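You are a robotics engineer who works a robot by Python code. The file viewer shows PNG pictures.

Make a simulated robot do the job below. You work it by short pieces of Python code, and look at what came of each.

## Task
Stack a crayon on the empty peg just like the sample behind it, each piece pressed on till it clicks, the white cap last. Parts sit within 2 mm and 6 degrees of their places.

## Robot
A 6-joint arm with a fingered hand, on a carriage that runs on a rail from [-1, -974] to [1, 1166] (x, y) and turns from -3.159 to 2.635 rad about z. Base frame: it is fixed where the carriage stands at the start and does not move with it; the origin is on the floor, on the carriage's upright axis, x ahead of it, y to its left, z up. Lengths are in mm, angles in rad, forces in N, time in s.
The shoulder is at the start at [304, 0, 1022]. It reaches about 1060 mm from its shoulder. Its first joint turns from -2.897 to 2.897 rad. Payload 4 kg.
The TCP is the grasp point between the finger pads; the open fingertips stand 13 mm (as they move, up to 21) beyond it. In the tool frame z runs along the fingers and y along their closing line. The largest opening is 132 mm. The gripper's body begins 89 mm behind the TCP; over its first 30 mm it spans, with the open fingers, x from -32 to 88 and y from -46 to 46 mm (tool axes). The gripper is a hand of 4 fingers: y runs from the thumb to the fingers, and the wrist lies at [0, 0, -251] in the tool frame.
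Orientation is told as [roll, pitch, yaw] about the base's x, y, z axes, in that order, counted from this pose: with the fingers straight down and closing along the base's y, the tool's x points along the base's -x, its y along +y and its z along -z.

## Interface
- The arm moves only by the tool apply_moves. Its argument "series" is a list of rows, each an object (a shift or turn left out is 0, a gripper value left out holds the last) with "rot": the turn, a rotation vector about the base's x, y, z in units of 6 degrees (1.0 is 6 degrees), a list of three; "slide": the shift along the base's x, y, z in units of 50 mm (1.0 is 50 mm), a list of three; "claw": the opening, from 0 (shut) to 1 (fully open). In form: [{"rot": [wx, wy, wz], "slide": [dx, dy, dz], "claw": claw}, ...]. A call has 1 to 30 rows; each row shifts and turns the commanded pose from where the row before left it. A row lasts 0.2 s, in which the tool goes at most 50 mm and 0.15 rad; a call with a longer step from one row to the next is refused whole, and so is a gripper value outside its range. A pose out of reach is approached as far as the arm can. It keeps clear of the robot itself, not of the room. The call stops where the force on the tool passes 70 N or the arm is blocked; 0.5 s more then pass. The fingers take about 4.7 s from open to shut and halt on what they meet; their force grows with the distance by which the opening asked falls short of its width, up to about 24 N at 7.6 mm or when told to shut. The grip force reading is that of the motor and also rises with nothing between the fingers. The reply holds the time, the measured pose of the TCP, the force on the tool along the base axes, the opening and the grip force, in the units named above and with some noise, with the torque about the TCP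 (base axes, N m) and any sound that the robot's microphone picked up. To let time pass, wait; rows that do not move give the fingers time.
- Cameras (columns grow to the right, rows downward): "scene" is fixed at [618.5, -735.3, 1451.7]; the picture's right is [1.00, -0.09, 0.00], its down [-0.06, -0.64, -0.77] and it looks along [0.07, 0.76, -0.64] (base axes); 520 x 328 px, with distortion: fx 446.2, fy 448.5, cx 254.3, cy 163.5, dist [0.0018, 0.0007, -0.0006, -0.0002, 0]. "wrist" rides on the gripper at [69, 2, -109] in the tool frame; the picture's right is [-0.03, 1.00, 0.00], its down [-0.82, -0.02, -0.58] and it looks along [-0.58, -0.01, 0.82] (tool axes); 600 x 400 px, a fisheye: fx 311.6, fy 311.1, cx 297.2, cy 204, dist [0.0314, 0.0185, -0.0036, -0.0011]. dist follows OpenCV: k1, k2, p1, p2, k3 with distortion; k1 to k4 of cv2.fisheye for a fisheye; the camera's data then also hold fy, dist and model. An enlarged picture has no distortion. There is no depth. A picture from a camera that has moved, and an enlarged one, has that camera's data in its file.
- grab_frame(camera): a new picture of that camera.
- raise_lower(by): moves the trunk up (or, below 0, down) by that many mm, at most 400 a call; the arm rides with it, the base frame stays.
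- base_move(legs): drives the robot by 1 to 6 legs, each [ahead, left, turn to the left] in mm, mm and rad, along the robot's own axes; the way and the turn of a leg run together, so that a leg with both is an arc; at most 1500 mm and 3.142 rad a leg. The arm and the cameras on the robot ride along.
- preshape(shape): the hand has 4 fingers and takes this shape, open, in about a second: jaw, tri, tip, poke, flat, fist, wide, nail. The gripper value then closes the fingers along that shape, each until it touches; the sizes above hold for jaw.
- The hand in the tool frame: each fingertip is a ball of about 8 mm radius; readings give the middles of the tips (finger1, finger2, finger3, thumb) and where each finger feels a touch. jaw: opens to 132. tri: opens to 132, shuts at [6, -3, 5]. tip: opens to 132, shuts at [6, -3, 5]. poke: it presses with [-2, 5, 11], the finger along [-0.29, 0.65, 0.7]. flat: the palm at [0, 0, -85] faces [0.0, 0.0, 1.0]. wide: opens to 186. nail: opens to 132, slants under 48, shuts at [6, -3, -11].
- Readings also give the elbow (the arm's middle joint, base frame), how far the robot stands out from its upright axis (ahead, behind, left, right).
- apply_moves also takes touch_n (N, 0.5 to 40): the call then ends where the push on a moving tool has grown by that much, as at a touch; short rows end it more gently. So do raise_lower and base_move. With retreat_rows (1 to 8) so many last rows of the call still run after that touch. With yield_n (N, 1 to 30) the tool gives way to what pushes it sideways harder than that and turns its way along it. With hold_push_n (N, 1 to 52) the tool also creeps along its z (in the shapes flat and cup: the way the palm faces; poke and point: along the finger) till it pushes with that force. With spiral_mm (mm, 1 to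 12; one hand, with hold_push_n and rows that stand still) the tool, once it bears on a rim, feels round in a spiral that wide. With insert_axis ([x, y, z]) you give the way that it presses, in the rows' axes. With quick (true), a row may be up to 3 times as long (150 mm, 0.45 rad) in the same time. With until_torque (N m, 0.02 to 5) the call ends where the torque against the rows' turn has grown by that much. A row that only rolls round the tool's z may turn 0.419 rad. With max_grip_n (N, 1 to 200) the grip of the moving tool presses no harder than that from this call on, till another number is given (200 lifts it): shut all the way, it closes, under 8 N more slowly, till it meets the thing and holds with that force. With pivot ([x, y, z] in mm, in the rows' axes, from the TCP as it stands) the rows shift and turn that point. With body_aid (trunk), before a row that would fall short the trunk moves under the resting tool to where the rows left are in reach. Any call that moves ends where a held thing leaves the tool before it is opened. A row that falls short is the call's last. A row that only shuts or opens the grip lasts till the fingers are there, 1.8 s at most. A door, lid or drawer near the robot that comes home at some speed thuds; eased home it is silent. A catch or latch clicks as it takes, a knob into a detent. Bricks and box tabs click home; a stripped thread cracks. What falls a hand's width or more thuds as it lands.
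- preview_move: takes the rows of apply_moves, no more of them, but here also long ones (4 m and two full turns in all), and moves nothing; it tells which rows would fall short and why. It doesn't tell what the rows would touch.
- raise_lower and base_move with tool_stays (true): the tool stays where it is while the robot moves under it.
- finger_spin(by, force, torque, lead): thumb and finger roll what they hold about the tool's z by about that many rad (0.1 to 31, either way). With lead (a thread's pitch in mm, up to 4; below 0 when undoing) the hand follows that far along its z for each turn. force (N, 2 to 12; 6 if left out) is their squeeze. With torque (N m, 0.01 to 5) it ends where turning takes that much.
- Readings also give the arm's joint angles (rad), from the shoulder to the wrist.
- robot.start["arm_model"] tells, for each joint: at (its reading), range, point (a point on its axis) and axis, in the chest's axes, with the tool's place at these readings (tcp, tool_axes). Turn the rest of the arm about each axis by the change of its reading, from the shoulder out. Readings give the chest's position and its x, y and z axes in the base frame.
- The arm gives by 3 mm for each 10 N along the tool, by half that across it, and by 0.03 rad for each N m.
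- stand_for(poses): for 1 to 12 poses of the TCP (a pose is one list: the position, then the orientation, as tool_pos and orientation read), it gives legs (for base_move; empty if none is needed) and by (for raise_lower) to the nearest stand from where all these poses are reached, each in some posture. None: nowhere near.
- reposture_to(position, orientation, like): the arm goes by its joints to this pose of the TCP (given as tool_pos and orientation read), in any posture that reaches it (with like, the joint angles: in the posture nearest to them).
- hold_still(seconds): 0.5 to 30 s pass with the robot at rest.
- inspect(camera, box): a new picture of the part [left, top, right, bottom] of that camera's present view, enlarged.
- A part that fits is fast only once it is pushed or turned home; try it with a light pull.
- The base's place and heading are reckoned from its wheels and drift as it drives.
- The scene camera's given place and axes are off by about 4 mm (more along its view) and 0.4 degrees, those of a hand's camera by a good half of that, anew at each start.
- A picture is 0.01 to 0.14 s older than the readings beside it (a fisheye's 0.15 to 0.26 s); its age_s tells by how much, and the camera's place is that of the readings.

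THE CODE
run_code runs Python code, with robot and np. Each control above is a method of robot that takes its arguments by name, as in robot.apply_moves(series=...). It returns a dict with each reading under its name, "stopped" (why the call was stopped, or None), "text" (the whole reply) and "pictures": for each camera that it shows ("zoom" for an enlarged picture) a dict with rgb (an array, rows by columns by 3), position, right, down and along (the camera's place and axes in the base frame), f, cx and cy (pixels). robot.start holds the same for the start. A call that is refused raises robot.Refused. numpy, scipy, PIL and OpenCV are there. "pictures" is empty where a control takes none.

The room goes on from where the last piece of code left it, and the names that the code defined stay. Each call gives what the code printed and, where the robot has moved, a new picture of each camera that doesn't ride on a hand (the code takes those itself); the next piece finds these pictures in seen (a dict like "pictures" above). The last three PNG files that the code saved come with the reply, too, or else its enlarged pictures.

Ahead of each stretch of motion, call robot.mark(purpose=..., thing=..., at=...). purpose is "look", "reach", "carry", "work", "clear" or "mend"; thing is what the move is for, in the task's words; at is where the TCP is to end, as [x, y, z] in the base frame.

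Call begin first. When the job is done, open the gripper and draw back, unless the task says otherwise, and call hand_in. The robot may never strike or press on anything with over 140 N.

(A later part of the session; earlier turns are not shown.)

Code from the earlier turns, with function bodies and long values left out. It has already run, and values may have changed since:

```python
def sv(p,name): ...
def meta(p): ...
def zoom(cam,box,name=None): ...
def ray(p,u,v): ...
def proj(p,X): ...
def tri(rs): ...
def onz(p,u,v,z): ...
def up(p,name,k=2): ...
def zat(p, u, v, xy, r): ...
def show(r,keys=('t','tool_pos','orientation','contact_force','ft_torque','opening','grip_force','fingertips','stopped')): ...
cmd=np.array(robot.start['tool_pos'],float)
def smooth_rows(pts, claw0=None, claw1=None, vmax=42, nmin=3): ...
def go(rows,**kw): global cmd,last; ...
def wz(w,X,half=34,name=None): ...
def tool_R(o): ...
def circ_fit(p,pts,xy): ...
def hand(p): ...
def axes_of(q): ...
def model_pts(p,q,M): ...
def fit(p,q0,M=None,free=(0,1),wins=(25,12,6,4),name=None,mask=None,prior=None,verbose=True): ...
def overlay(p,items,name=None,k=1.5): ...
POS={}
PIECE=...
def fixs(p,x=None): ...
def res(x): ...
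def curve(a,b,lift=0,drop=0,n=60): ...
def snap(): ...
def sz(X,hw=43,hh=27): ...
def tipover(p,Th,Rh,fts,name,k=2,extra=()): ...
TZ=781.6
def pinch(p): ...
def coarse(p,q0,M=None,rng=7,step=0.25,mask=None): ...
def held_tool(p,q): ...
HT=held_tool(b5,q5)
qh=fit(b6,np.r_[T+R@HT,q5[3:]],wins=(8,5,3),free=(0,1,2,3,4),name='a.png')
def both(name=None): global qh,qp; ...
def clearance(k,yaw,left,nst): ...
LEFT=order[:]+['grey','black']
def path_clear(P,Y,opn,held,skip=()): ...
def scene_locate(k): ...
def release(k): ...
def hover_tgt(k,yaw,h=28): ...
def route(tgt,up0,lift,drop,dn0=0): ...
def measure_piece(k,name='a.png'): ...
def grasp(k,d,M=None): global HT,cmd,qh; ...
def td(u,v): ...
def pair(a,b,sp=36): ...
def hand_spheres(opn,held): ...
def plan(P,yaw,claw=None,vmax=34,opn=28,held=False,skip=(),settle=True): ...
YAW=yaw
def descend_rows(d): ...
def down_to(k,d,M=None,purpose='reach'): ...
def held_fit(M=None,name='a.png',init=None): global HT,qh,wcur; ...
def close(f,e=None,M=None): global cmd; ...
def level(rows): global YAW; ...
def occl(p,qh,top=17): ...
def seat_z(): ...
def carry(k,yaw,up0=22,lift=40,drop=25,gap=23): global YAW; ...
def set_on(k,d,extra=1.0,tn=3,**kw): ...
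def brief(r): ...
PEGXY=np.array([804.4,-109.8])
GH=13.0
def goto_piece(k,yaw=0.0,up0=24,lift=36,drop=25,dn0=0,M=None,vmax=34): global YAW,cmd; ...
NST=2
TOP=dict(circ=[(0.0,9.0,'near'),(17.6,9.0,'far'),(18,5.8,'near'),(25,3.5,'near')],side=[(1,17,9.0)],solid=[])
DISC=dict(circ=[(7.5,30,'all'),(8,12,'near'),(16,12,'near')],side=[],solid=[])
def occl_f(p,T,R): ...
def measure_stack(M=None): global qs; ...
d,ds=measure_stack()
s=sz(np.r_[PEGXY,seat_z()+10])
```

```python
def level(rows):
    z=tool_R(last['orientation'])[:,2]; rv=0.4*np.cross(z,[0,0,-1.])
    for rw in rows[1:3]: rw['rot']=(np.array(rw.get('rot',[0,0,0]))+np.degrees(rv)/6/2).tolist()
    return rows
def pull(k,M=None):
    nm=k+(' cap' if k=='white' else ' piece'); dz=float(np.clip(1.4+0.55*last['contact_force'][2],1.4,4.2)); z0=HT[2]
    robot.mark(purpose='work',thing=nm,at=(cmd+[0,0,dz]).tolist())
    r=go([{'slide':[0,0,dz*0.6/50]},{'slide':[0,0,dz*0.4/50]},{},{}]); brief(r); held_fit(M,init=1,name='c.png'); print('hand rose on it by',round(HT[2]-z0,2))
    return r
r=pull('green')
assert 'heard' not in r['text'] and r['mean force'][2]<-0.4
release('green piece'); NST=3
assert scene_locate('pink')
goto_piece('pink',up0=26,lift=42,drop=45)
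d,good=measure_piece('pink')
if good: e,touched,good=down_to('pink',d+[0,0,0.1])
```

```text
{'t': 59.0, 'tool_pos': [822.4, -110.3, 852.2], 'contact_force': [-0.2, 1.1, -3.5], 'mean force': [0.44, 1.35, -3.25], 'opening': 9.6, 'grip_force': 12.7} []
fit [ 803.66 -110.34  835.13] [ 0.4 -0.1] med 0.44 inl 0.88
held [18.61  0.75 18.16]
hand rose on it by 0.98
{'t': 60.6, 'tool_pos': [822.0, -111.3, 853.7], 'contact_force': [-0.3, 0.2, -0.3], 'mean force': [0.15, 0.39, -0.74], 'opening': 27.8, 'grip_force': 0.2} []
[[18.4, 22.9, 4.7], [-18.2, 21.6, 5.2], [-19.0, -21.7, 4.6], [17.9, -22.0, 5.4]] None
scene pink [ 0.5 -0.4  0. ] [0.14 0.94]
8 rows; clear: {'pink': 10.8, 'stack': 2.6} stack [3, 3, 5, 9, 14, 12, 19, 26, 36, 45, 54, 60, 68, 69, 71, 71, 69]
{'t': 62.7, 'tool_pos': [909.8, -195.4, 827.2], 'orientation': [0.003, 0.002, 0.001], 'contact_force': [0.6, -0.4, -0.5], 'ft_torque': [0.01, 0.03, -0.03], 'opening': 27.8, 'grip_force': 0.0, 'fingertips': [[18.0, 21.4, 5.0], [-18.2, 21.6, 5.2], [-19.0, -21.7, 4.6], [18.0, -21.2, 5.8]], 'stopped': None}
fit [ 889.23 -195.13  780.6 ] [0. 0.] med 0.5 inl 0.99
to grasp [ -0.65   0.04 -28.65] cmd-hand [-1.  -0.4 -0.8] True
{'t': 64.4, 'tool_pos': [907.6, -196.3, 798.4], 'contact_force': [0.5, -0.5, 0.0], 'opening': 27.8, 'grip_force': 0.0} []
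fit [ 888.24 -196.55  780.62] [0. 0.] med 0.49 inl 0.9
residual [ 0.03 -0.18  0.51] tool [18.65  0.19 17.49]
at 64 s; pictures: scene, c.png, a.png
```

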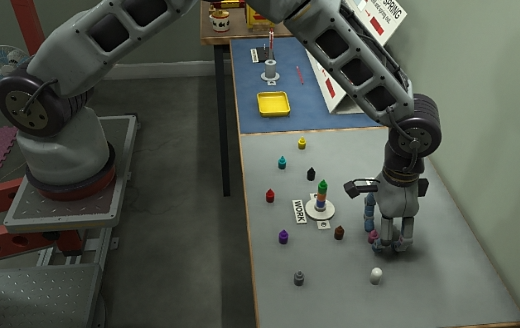

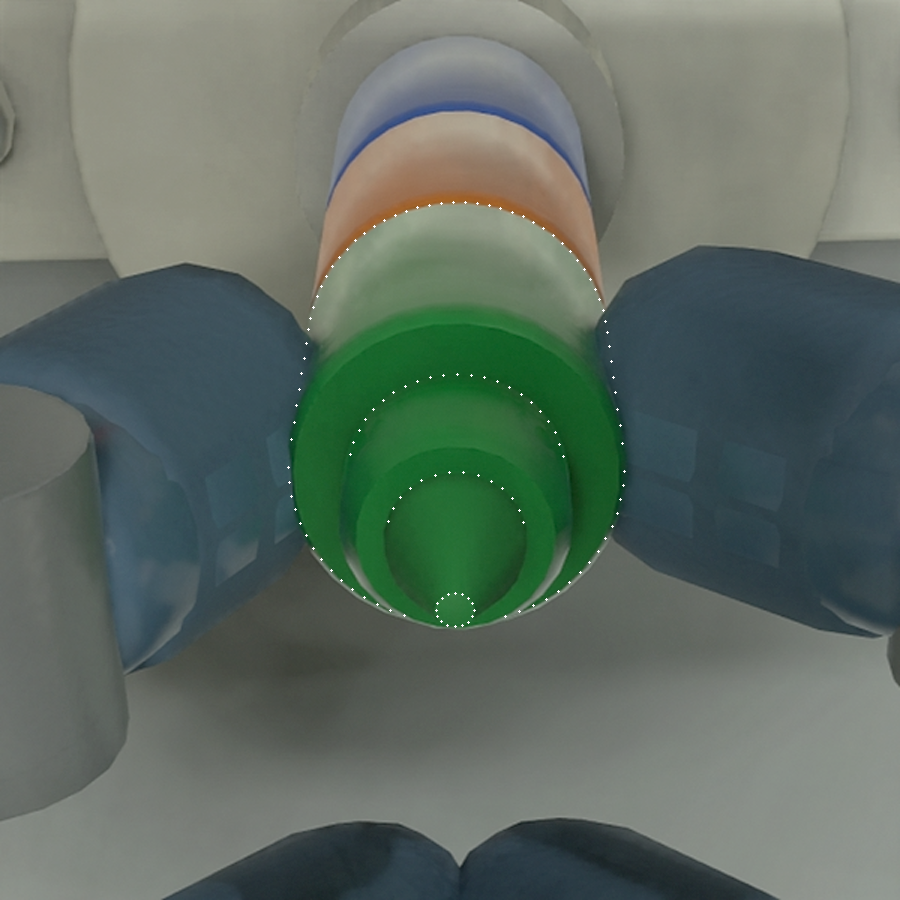

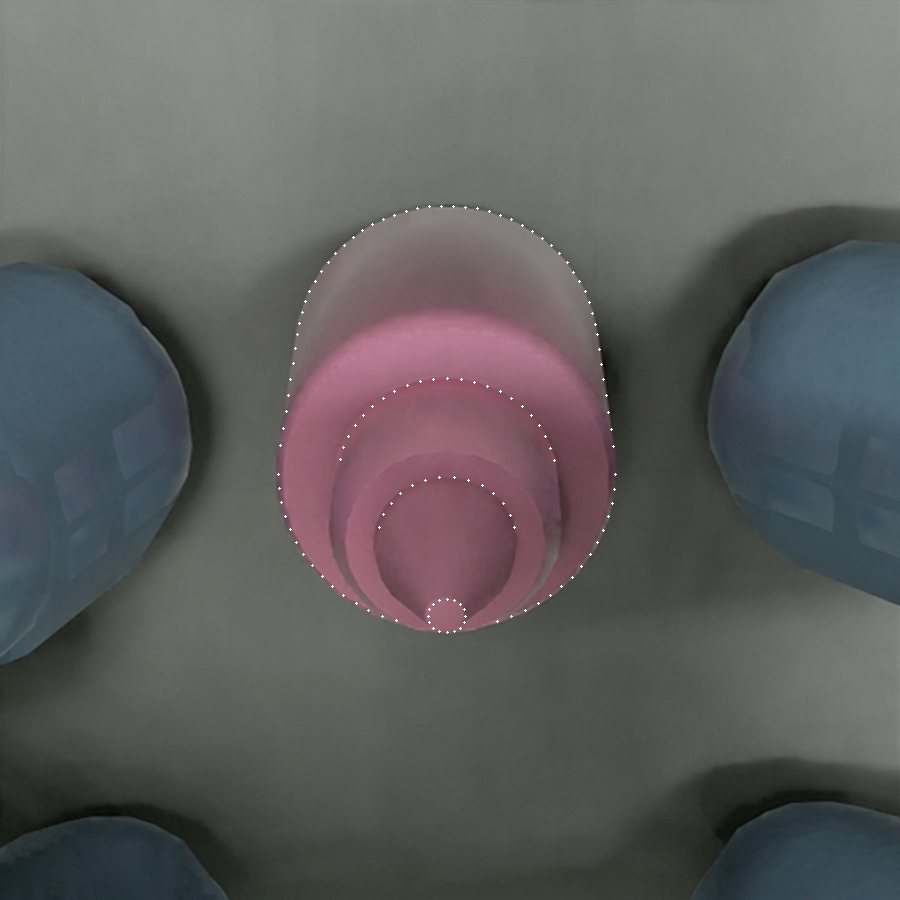

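```python
assert close(13)
LEFT.remove('pink')
carry('pink',0.0,up0=35,lift=65,drop=25)
d,ds=measure_stack()
```

```text
{'t': 66.3, 'tool_pos': [907.6, -196.4, 798.5], 'contact_force': [0.0, -0.1, -0.3], 'mean force': [-0.12, -0.17, 0.05], 'opening': 8.2, 'grip_force': 12.9} []
[[18.4, 15.1, 4.7], [-17.4, 4.6, 3.8], [-17.9, -4.6, 4.6], [18.0, -13.1, 4.8]] [[18.2, 9.9, 5.0], None, None, [18.0, -7.7, 5.2]]
fit [ 888.1  -195.72  782.07] [-0.5 -0.5] med 0.49 inl 0.9
held [18.82  1.04 16.16]
8 rows; clear: {'stack': 4.2} stack [52, 56, 59, 67, 76, 75, 75, 68, 61, 51, 40, 29, 23, 16, 11, 7, 4]
{'t': 68.2, 'tool_pos': [824.8, -109.3, 891.6], 'orientation': [0.003, 0.002, 0.001], 'contact_force': [-0.2, -0.7, 0.0], 'ft_torque': [-0.01, 0.0, -0.03], 'opening': 8.2, 'grip_force': 13.0, 'fingertips': [[18.4, 15.1, 4.7], [-17.4, 4.6, 3.8], [-17.9, -4.6, 4.6], [18.0, -13.1, 4.8]], 'stopped': None}
[[18.1, 10.0, 6.0], None, None, [17.8, -7.9, 5.3]]
fit [ 805.05 -109.    875.22] [-0.6 -0.1] med 0.49 inl 0.78
held [18.55  1.1  17.1 ]
fit [ 802.64 -109.36  777.63] [0. 0.] med 0.57 inl 0.82
fit [ 802.58 -109.55  833.9 ] [0. 0.] med 0.12 inl 0.77
fit [ 802.74 -109.56  833.16] [0. 0.] med 0.44 inl 0.74
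to seat [ -2.47  -0.55 -23.32]  free z: [ -2.31  -0.56 -24.06]
scene says [ -0.54  -0.55 -23.6 ] [0.42 0.47]
at 68 s; pictures: scene, a.png, b.png
```

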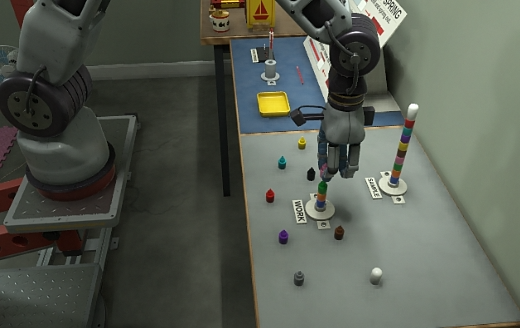

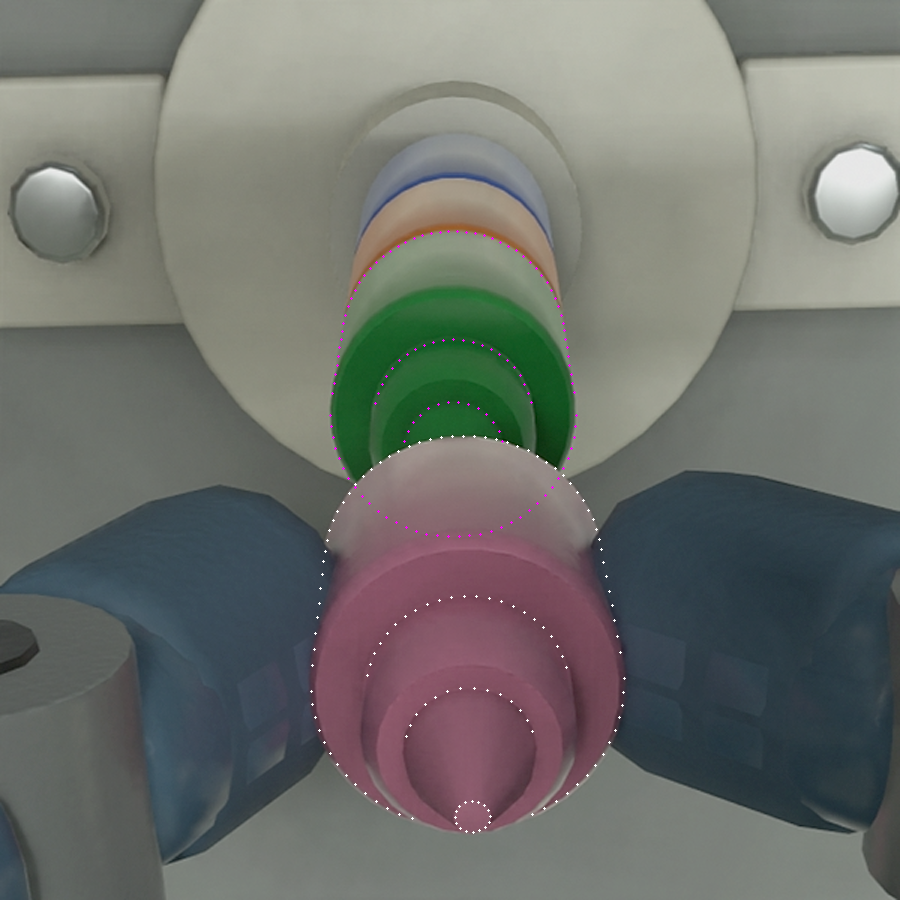

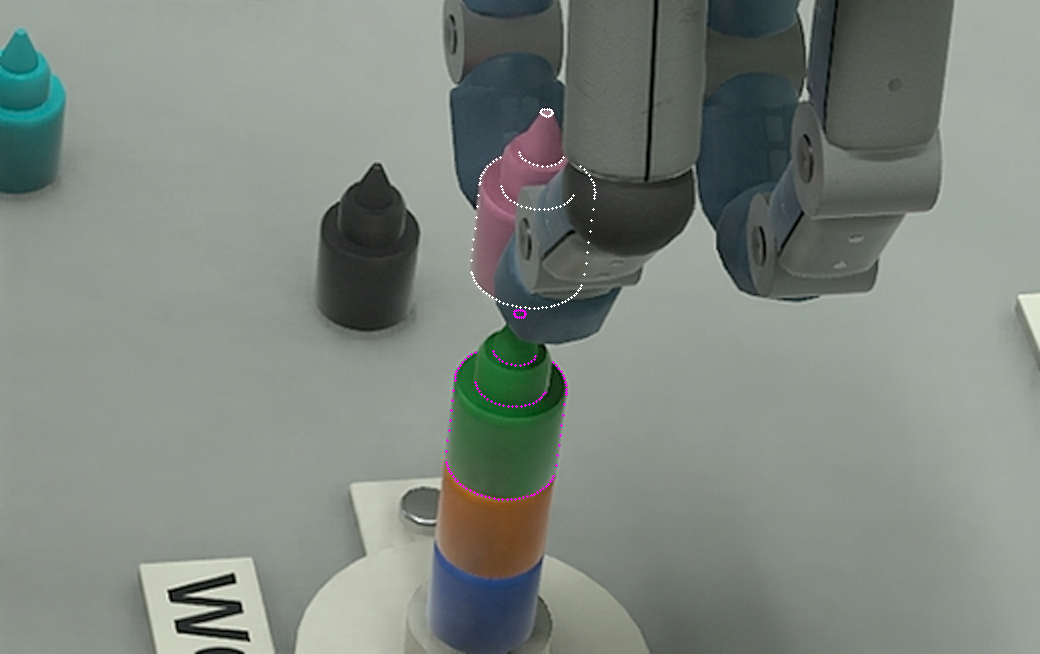

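```python
r=last=robot.hold_still(seconds=0.5); brief(r)
d,ds=measure_stack()
```

```text
{'t': 68.7, 'tool_pos': [825.0, -109.6, 891.7], 'contact_force': [0.3, -0.6, 0.2], 'mean force': [-0.23, -0.01, 0.03], 'opening': 8.2, 'grip_force': 13.1} []
fit [ 805.21 -109.18  875.08] [-0.5  0.1] med 0.6 inl 0.77
held [18.47  1.09 17.38]
fit [ 803.94 -110.26  780.71] [0. 0.] med 0.6 inl 0.79
fit [ 804.18 -110.48  834.87] [0. 0.] med 0.43 inl 0.65
fit [ 804.18 -110.47  834.84] [0. 0.] med 0.42 inl 0.65
to seat [ -1.03  -1.29 -22.22]  free z: [ -1.02  -1.29 -22.24]
scene says [ -0.99  -1.29 -22.54] [0.05 0.32]
at 69 s; pictures: scene, a.png, b.png
```

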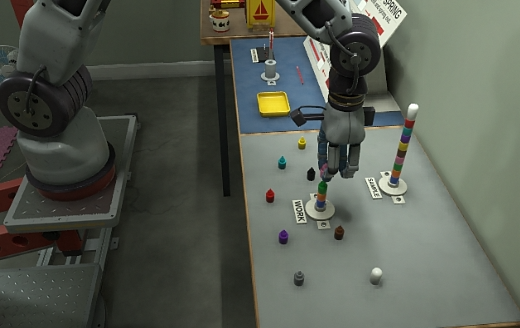

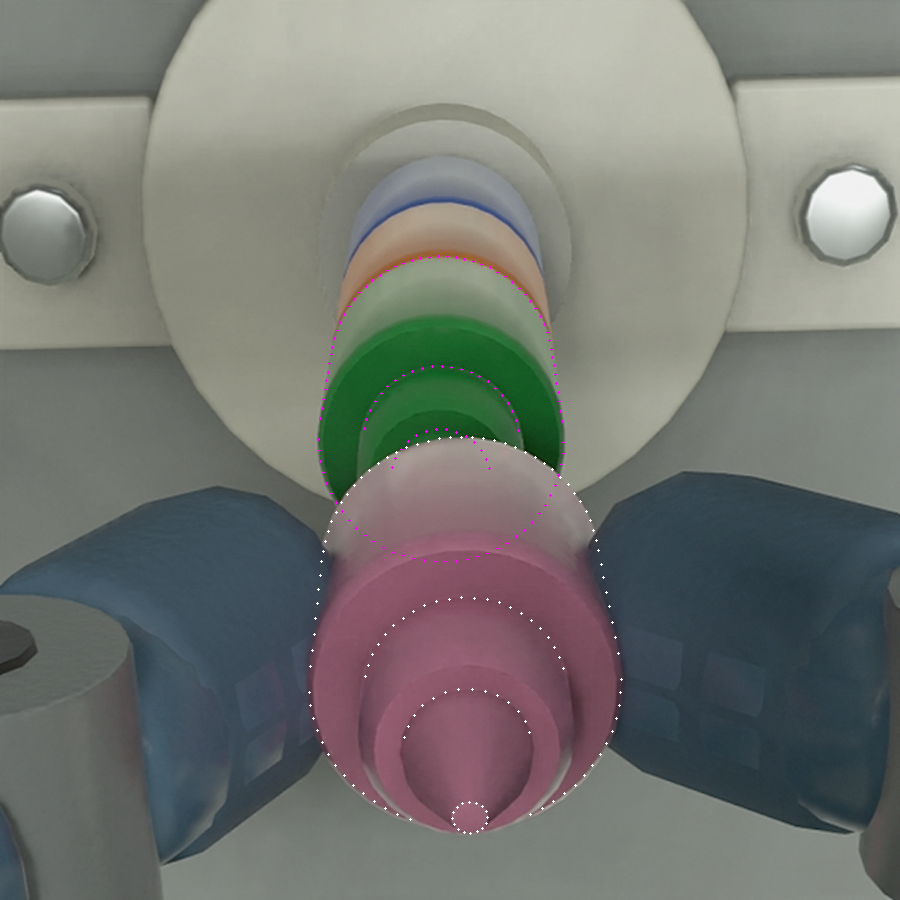

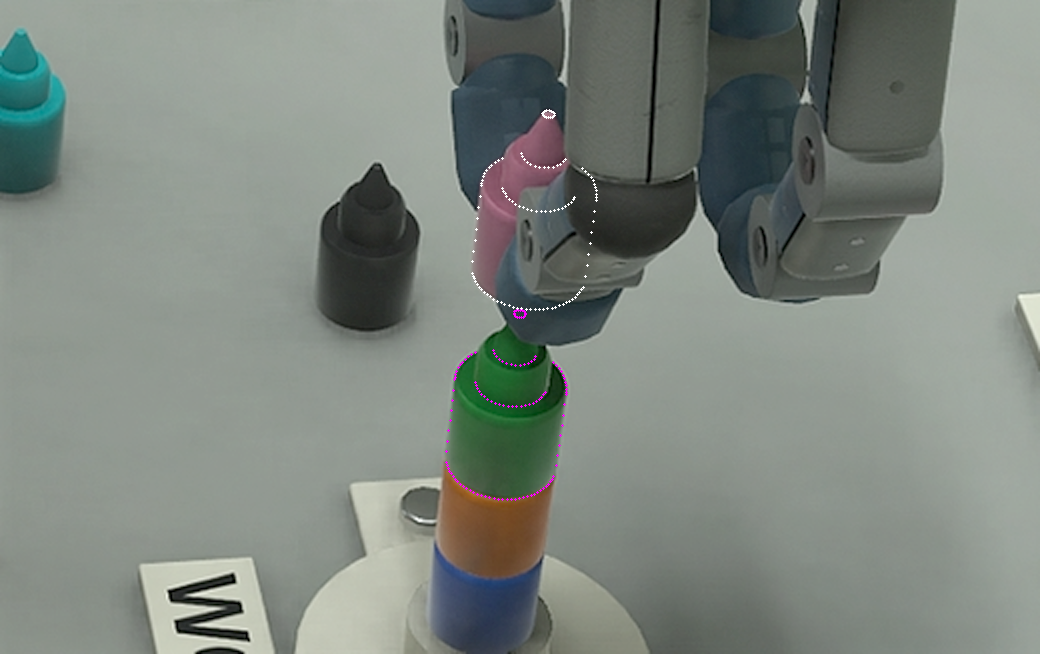

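```python
def pull(k,M=None):
    nm=k+(' cap' if k=='white' else ' piece'); dz=float(np.clip(1.1+0.45*last['contact_force'][2],1.1,3.6)); z0=HT[2]
    robot.mark(purpose='work',thing=nm,at=(cmd+[0,0,dz]).tolist())
    r=go([{'slide':[0,0,dz*0.6/50]},{'slide':[0,0,dz*0.4/50]},{},{}]); brief(r); held_fit(M,init=1,name='a.png'); print('hand rose on it by',round(HT[2]-z0,2))
    s=sz(np.r_[PEGXY,seat_z()+0]); up(s,'b.png')
    return r
def press_and_pull(k,d,M=None,extra=3.0):
    r=set_on(k,d,extra=extra,tn=5); held_fit(M,init=1)
    if 'heard: snap' not in r['text']:
        s=sz(np.r_[PEGXY,seat_z()+0]); up(s,'b.png'); print('NO SNAP YET'); return False
    r=pull(k,M); return 'heard' not in r['text'] and r['mean force'][2]<-0.4
print(press_and_pull('pink',0.5*d+0.5*ds))
```

```text
{'t': 70.9, 'tool_pos': [823.1, -111.0, 868.0], 'contact_force': [-0.1, 0.8, 2.4], 'opening': 8.3, 'grip_force': 12.9, 'stopped': "stopped in row 7: the force on the tool changed by as much as was asked; the commanded pose now lies on the row's line, as far along as the tool got"} ['heard: snap']
[[17.7, 9.8, 5.6], None, None, [18.0, -8.6, 5.0]]
fit [ 804.72 -109.6   852.89] [-0.1  0.4] med 0.54 inl 0.78
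held [18.34  1.16 17.25]
{'t': 71.8, 'tool_pos': [823.4, -110.1, 870.0], 'contact_force': [0.3, 1.4, -1.4], 'mean force': [-0.72, -0.04, -1.07], 'opening': 8.3, 'grip_force': 12.9} []
fit [ 805.   -110.73  852.44] [-0.1  0.2] med 0.48 inl 0.67
held [18.38  1.13 17.71]
hand rose on it by 0.46
True
at 72 s; pictures: scene, a.png, b.png
```

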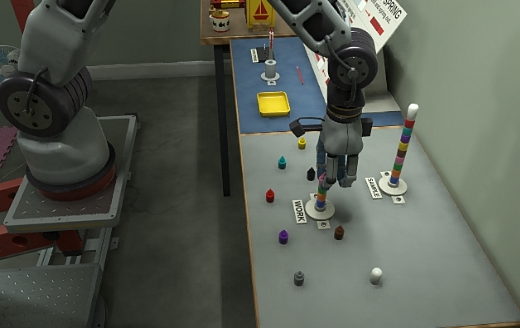

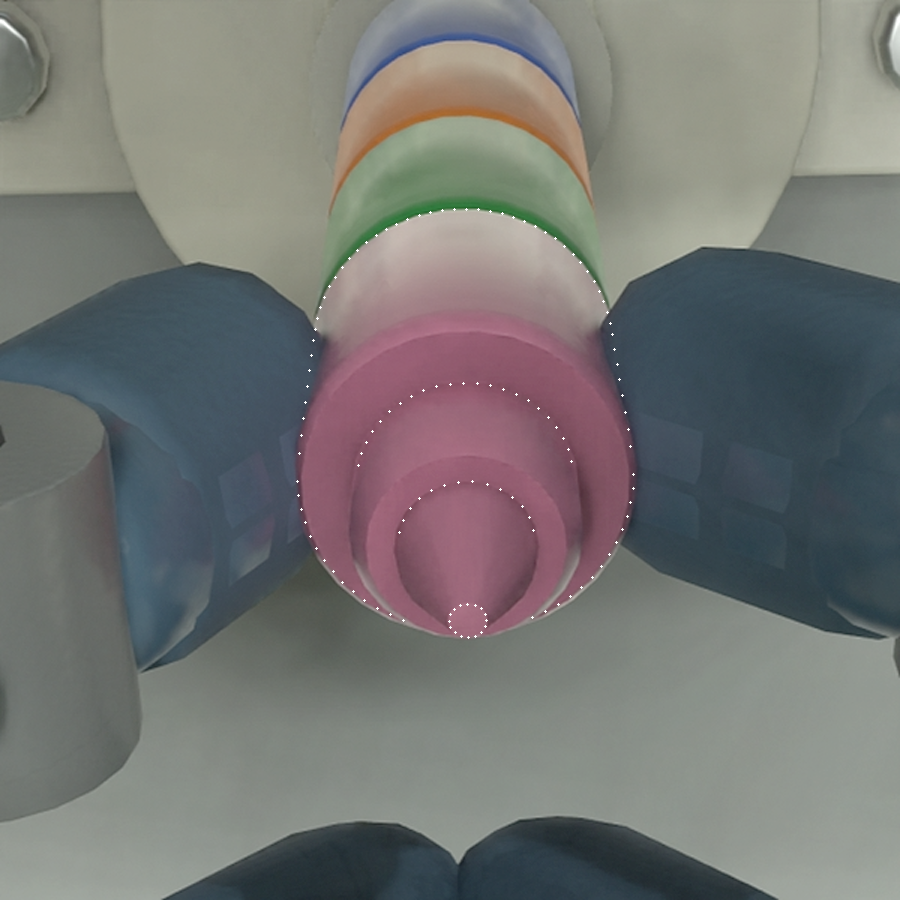

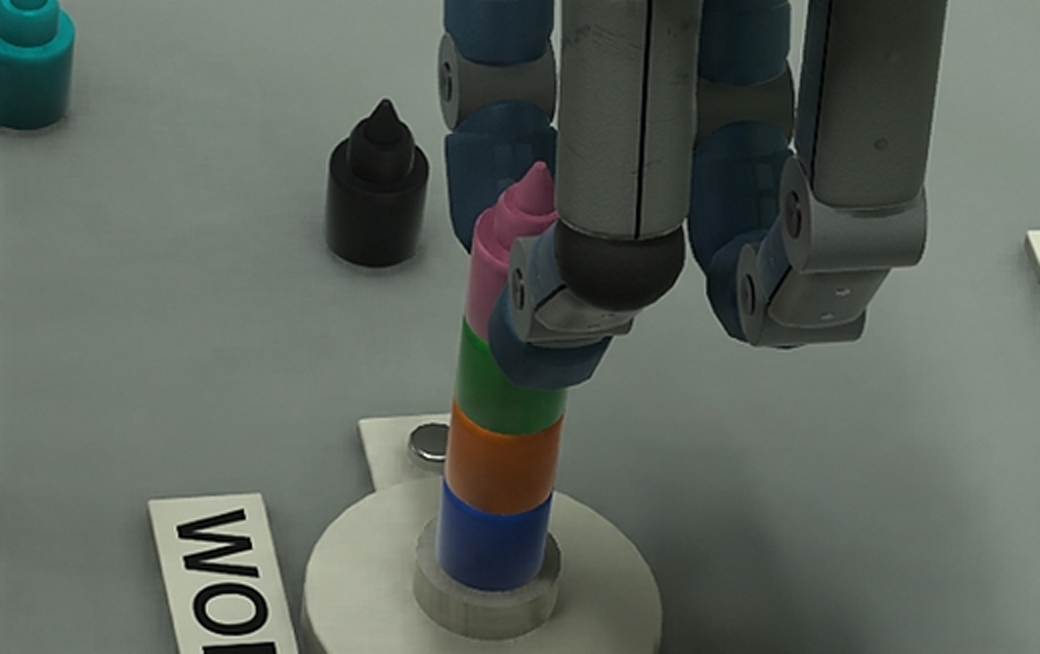

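```python
release('pink piece'); NST=4
scene_locate('brown')
goto_piece('brown',up0=28,lift=26,drop=45,dn0=42,vmax=28)
d,good=measure_piece('brown')
s=sz(np.r_[POS['brown'][:2]+[-10,30],TZ+80],70,44); up(s,'b.png')
print({k:v.round(1) for k,v in path_clear([cmd,cmd+d/2,cmd+d],[0,0,0],29,False).items() if v.min()<30})
```

```text
{'t': 73.4, 'tool_pos': [823.4, -110.1, 870.4], 'contact_force': [0.4, 0.6, 0.3], 'mean force': [-0.19, 0.03, -0.23], 'opening': 30.0, 'grip_force': 0.1} []
[[18.2, 22.7, 4.3], [-18.3, 22.4, 5.6], [-17.7, -22.5, 4.8], [18.2, -22.6, 5.1]] None
scene brown [ 0.5 -0.2  0. ] [0.39 0.91]
9 rows; clear: {'brown': 10.8, 'stack': 3.7, 'disc': 29.2} stack [4, 4, 4, 8, 12, 9, 12, 11, 17, 20, 25, 24, 24, 18, 13, 9, 9, 9, 9]
{'t': 75.6, 'tool_pos': [844.7, -181.4, 826.3], 'orientation': [0.001, 0.002, 0.002], 'contact_force': [0.0, 0.8, 0.5], 'ft_torque': [0.02, 0.0, 0.01], 'opening': 30.0, 'grip_force': 0.0, 'fingertips': [[18.2, 22.7, 4.3], [-18.3, 22.4, 5.6], [-17.2, -22.6, 5.0], [18.2, -22.6, 5.1]], 'stopped': None}
fit [ 827.5  -180.27  778.04] [0. 0.] med 0.56 inl 0.84
to grasp [  1.26   1.17 -29.48] cmd-hand [0.8 2.2 0.9] False
{'brown': array([10.8,  5.6,  3.2]), 'stack': array([8.7, 8.8, 8.9]), 'disc': array([29.2, 18.2,  9. ])}
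at 76 s; pictures: scene, a.png, b.png
```

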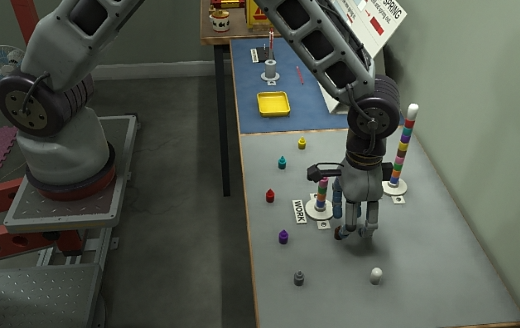

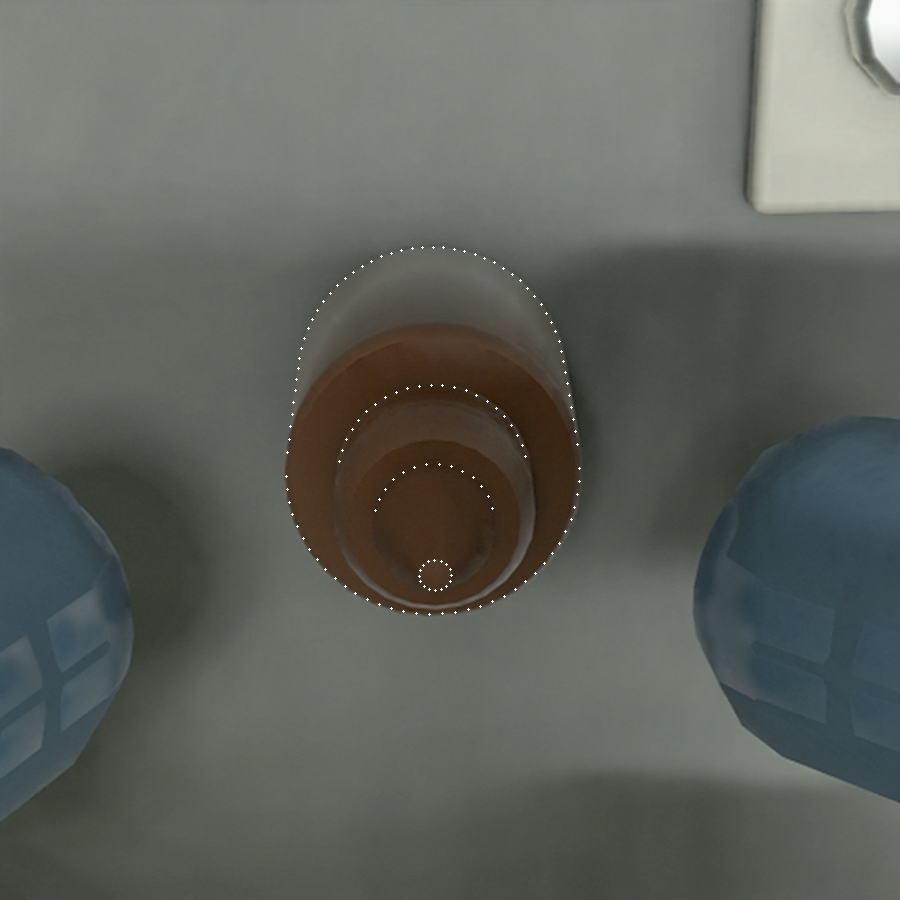

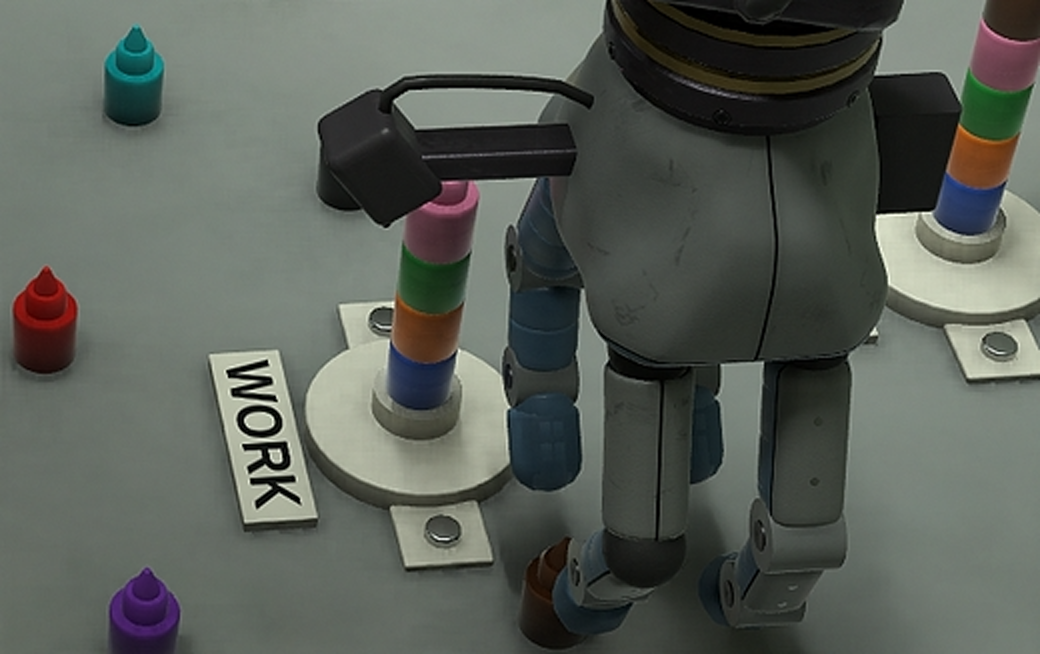

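```python
def pick(k,d,M=None):
    dz=0.5*d[2]+0.5*(798.5+GH-13-last['tool_pos'][2])
    e,touched,good=down_to(k,np.r_[d[:2],dz],M)
    if not good or np.abs(e).max()>2.5: print('CHECK'); return False
    if touched: e[2]=max(e[2],0.8)
    need=abs(e[0])>0.55 or abs(e[1])>1.2 or abs(e[2])>1.3 or touched
    ok=close(13,e if need else None,M)
    if ok: LEFT.remove(k)
    return ok
def carry(k,yaw,up0=22,lift=40,drop=25,gap=23,dn0=5):
    global YAW
    nm=k+(' cap' if k=='white' else ' piece'); YAW=last['orientation'][2]
    tgt=np.r_[PEGXY,seat_z()+gap]-tool_R([0,0,yaw])@HT+[-0.2,-0.6,-0.7]
    rows=level(plan(route(tgt,up0,lift,drop,dn0),yaw,opn=12,held=True,skip=(k,)))+[{}]
    assert plan.c['stack'].min()>2.5 and plan.c['stack'][:-12].min()>9, 'stack'
    robot.mark(purpose='carry',thing=nm,at=(tgt-[0,0,gap]).tolist())
    r=go(rows); YAW=yaw; show(r); print(r.get('touch'))
assert pick('brown',d+[0,0,1])
carry('brown',0.0,up0=85,lift=42,drop=22)
d,ds=measure_stack()
```

```text
{'t': 77.4, 'tool_pos': [846.1, -178.3, 799.9], 'contact_force': [-0.3, -0.3, 0.4], 'opening': 30.0, 'grip_force': 0.0} []
fit [ 827.32 -180.47  780.96] [0. 0.] med 0.51 inl 0.95
residual [-0.47 -0.72 -1.2 ] tool [19.13 -0.35 19.2 ]
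{'t': 79.5, 'tool_pos': [846.1, -178.3, 799.9], 'contact_force': [0.0, -0.2, 0.3], 'mean force': [0.04, 0.02, 0.0], 'opening': 10.2, 'grip_force': 13.1} []
[[17.8, 13.3, 4.2], [-18.0, 3.7, 3.5], [-18.3, -7.2, 4.0], [17.8, -15.1, 4.1]] [[18.5, 8.5, 3.9], None, None, [19.1, -8.6, 3.8]]
fit [ 827.29 -180.61  782.8 ] [ 0.7 -0.3] med 0.47 inl 0.89
held [19.08 -0.49 17.37]
8 rows; clear: {'stack': 5.7, 'disc': 17.3} stack [15, 15, 15, 15, 15, 20, 27, 34, 39, 36, 34, 27, 25, 18, 13, 9, 6]
{'t': 81.6, 'tool_pos': [824.3, -109.8, 909.9], 'orientation': [-0.001, 0.001, 0.0], 'contact_force': [0.7, -0.9, -0.2], 'ft_torque': [0.01, 0.04, -0.01], 'opening': 10.2, 'grip_force': 12.8, 'fingertips': [[17.8, 13.3, 4.2], [-18.0, 3.7, 3.5], [-18.3, -7.2, 4.0], [17.8, -15.1, 4.1]], 'stopped': None}
[[18.6, 7.8, 3.1], None, None, [19.6, -8.8, 4.1]]
fit [ 806.86 -110.87  891.27] [ 0.5 -0.4] med 0.5 inl 0.84
held [19.05 -0.46 17.58]
fit [ 805.77 -109.92  779.24] [0. 0.] med 0.59 inl 0.84
fit [ 805.92 -110.06  851.99] [0. 0.] med 0.09 inl 0.66
fit [ 805.81 -110.06  852.45] [0. 0.] med 0.03 inl 0.66
to seat [ -0.94   0.81 -21.28]  free z: [ -1.05   0.81 -20.82]
scene says [ -1.39   0.81 -21.86] [0.12 0.3 ]
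at 82 s; pictures: scene, a.png, b.png
```

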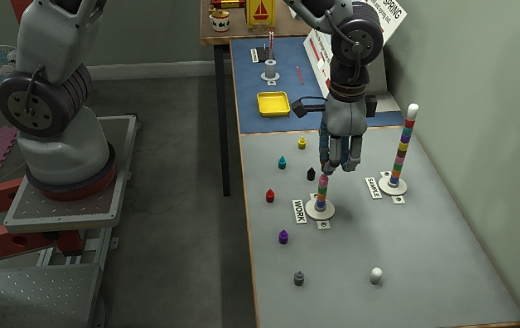

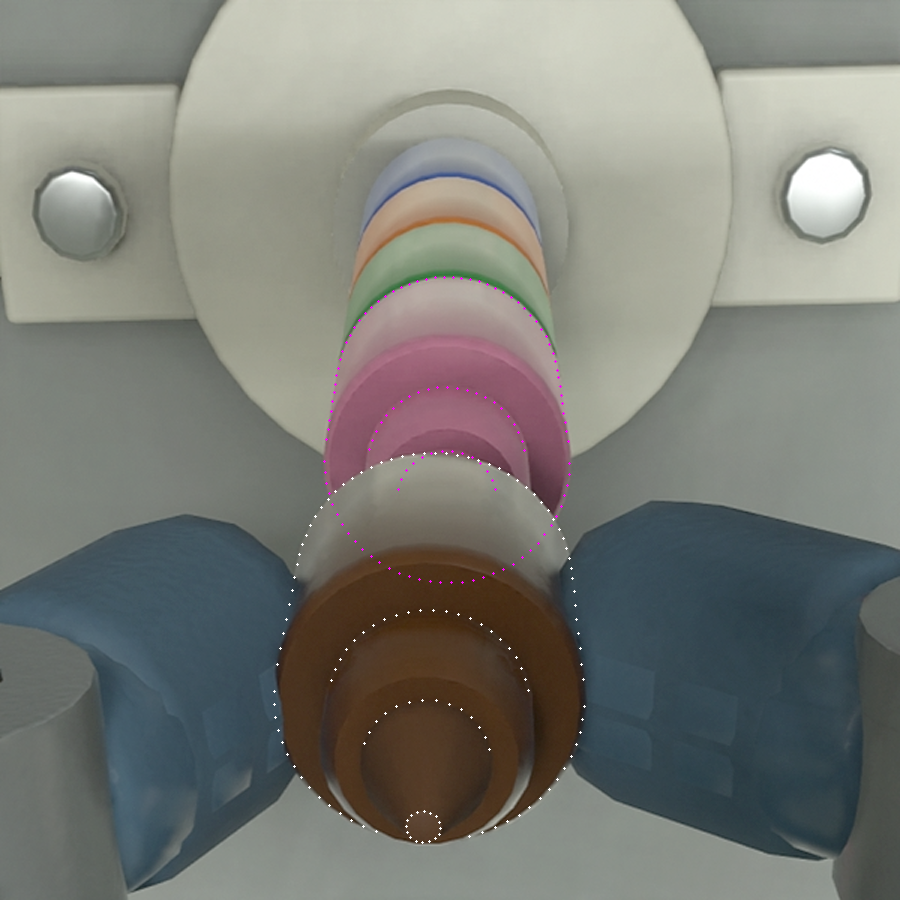

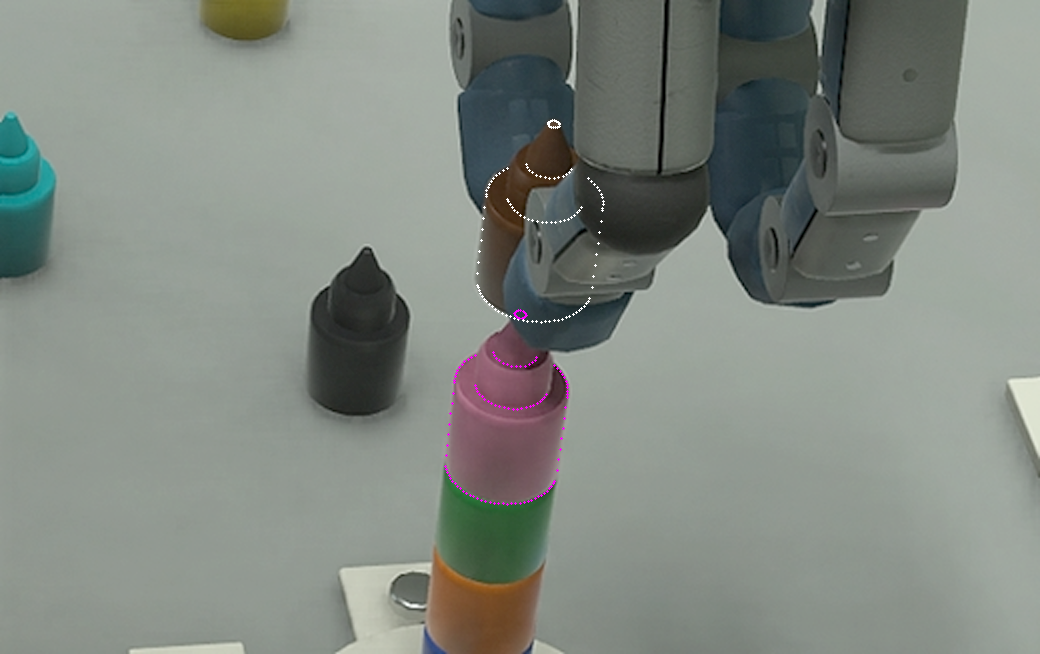

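```python
print(press_and_pull('brown',0.6*d+0.4*ds))
```

```text
{'t': 83.9, 'tool_pos': [822.5, -109.8, 887.9], 'contact_force': [-1.0, 0.0, 1.9], 'opening': 10.2, 'grip_force': 13.1, 'stopped': "stopped in row 7: the force on the tool changed by as much as was asked; the commanded pose now lies on the row's line, as far along as the tool got"} ['heard: snap']
[[18.0, 8.5, 4.0], None, None, [18.6, -9.4, 4.5]]
fit [ 804.17 -110.63  870.36] [ 0.5 -0.2] med 0.44 inl 0.86
held [18.95 -0.43 17.44]
{'t': 84.7, 'tool_pos': [823.3, -109.6, 887.9], 'contact_force': [0.4, -0.5, -1.3], 'mean force': [0.47, 0.47, -1.14], 'opening': 10.1, 'grip_force': 13.0} []
fit [ 804.58 -111.03  871.05] [ 0.3 -0.7] med 0.53 inl 0.77
held [18.75 -0.46 18.12]
hand rose on it by 0.68
True
at 85 s; pictures: scene, a.png, b.png
```

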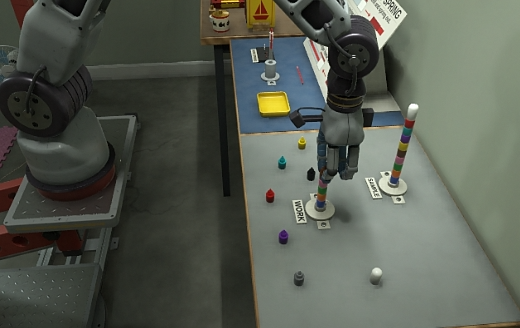

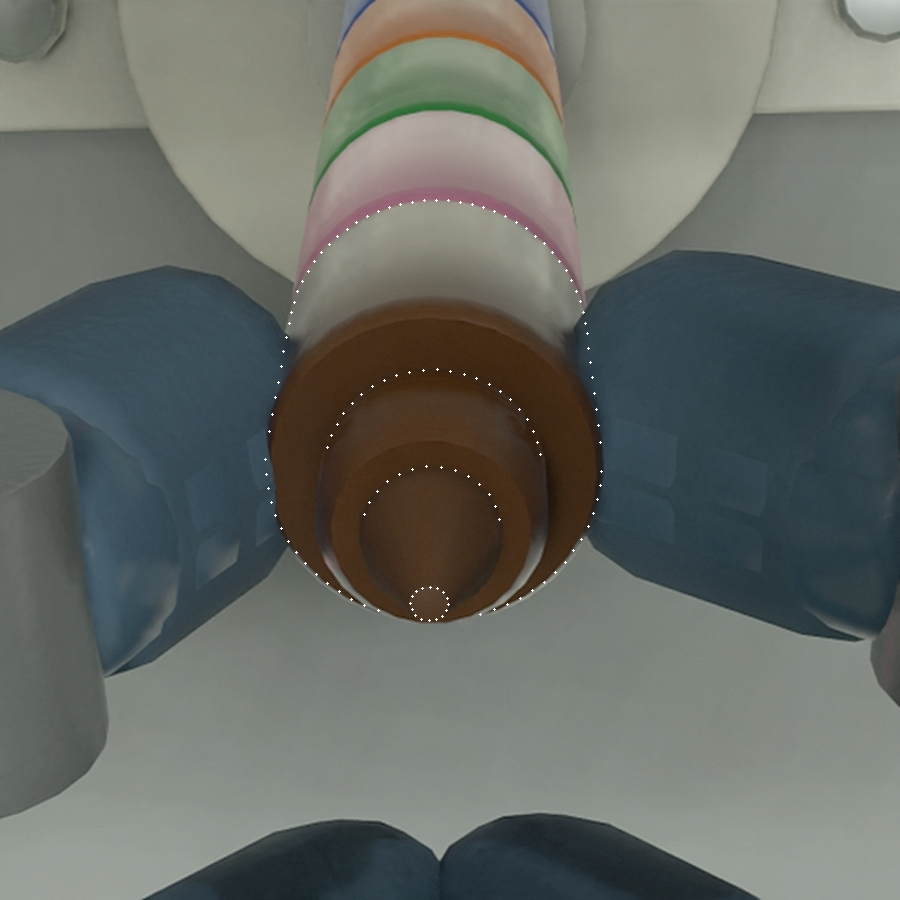

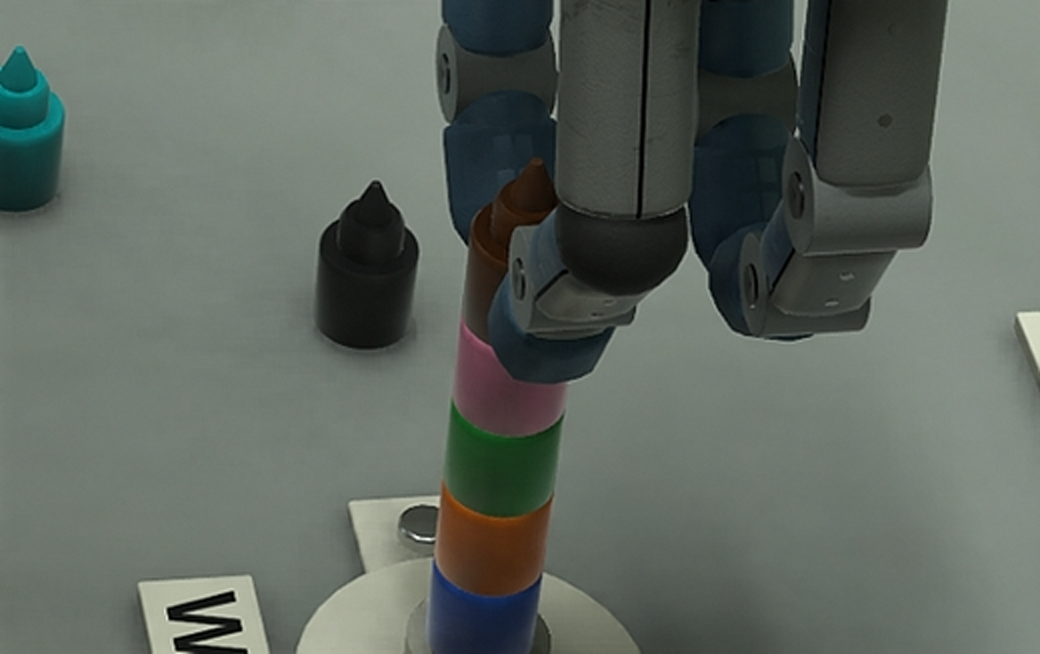

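```python
print('sign corner',onz(fixs(robot.start['pictures']['scene']),331,112,TZ).round())
def measure_piece(k,name='a.png',M=None):
    w=snap(); b=wz(w,POS[k]+[0,0,16],half=55)
    q=fit(b,coarse(b,POS[k],M),M,wins=(8,5,3),free=(0,1,2),name=name); good=fit.q[1]>0.7 and abs(q[2]-TZ+1)<4
    d=q[:3]+[0,0,GH]-pinch(w); print('to grasp',d.round(2),good)
    return d,good
release('brown piece'); NST=5
scene_locate('yellow')
goto_piece('yellow',up0=30,lift=48,drop=70,dn0=4,vmax=38)
d,good=measure_piece('yellow'); assert good
assert pick('yellow',d)
carry('yellow',0.0,up0=25,lift=100,drop=30)
d,ds=measure_stack()
```

```text
sign corner [907. 246. 782.]
{'t': 86.2, 'tool_pos': [823.2, -109.7, 888.4], 'contact_force': [0.0, -0.4, -0.5], 'mean force': [0.28, -0.11, -0.35], 'opening': 28.8, 'grip_force': 0.1} []
[[18.5, 22.5, 5.4], [-17.3, 22.5, 5.8], [-17.8, -22.2, 5.8], [17.5, -22.7, 4.9]] None
scene yellow [0.  0.2 0. ] [0.3  0.96]
10 rows; clear: {'yellow': 10.8, 'stack': 3.9} stack [4, 4, 6, 9, 15, 13, 21, 32, 43, 55, 66, 76, 88, 98, 110, 121, 132, 137, 141, 142, 142]
{'t': 88.6, 'tool_pos': [821.3, 102.7, 826.6], 'orientation': [-0.001, 0.001, 0.0], 'contact_force': [0.4, 0.1, -0.4], 'ft_torque': [0.02, -0.01, -0.02], 'opening': 28.0, 'grip_force': 0.1, 'fingertips': [[18.5, 22.5, 5.4], [-17.7, 22.4, 6.6], [-17.8, -22.2, 5.8], [18.4, -22.2, 5.3]], 'stopped': None}
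fit [802.59 100.47 780.04] [0. 0.] med 0.51 inl 1.0
to grasp [  0.88  -2.46 -30.2 ] True
{'t': 90.3, 'tool_pos': [823.0, 100.5, 798.1], 'contact_force': [0.0, 0.6, 0.7], 'opening': 28.0, 'grip_force': 0.1} []
fit [802.24 100.87 781.16] [0. 0.] med 0.47 inl 0.91
residual [-1.59  0.15 -0.25] tool [20.32  0.54 18.24]
{'t': 91.2, 'tool_pos': [820.5, 100.6, 797.8], 'contact_force': [-0.2, 0.1, 0.8], 'opening': 9.1, 'grip_force': 0.2} []
[[18.0, 15.0, 5.8], [-18.0, 12.6, 5.5], [-17.8, -11.7, 5.4], [18.6, -14.9, 5.8]] [[18.7, 8.4, 6.2], None, None, [19.4, -8.5, 5.6]]
fit [803.1  101.07 781.65] [ 0.  -0.4] med 0.44 inl 0.95
held [18.2   0.35 17.67]
11 rows; clear: {'stack': 6.0} stack [148, 148, 148, 148, 147, 140, 134, 125, 117, 107, 98, 88, 80, 69, 59, 48, 39, 29, 25, 18, 14, 10, 6]
{'t': 94.0, 'tool_pos': [821.7, -111.7, 929.2], 'orientation': [-0.001, 0.001, 0.0], 'contact_force': [-0.3, 0.7, 0.5], 'ft_torque': [-0.01, -0.01, -0.02], 'opening': 8.5, 'grip_force': 12.9, 'fingertips': [[17.4, 14.7, 4.6], [-17.9, 5.6, 3.8], [-18.0, -5.0, 3.8], [18.1, -14.8, 5.3]], 'stopped': None}
[[17.8, 8.5, 4.7], None, None, [17.4, -9.0, 4.8]]
fit [ 803.81 -111.85  912.56] [ 1.4 -0. ] med 0.38 inl 0.83
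held [17.93  0.49 17.64]
fit [ 804.31 -110.12  780.46] [0. 0.] med 0.58 inl 0.83
fit [ 804.51 -110.38  870.71] [0. 0.] med 0.53 inl 0.62
fit [ 804.88 -110.37  869.34] [0. 0.] med 0.48 inl 0.62
to seat [  0.71   1.47 -23.84]  free z: [  1.08   1.48 -25.21]
scene says [  0.29   1.47 -23.8 ] [0.14 0.27]
at 94 s; pictures: scene, a.png, b.png
```

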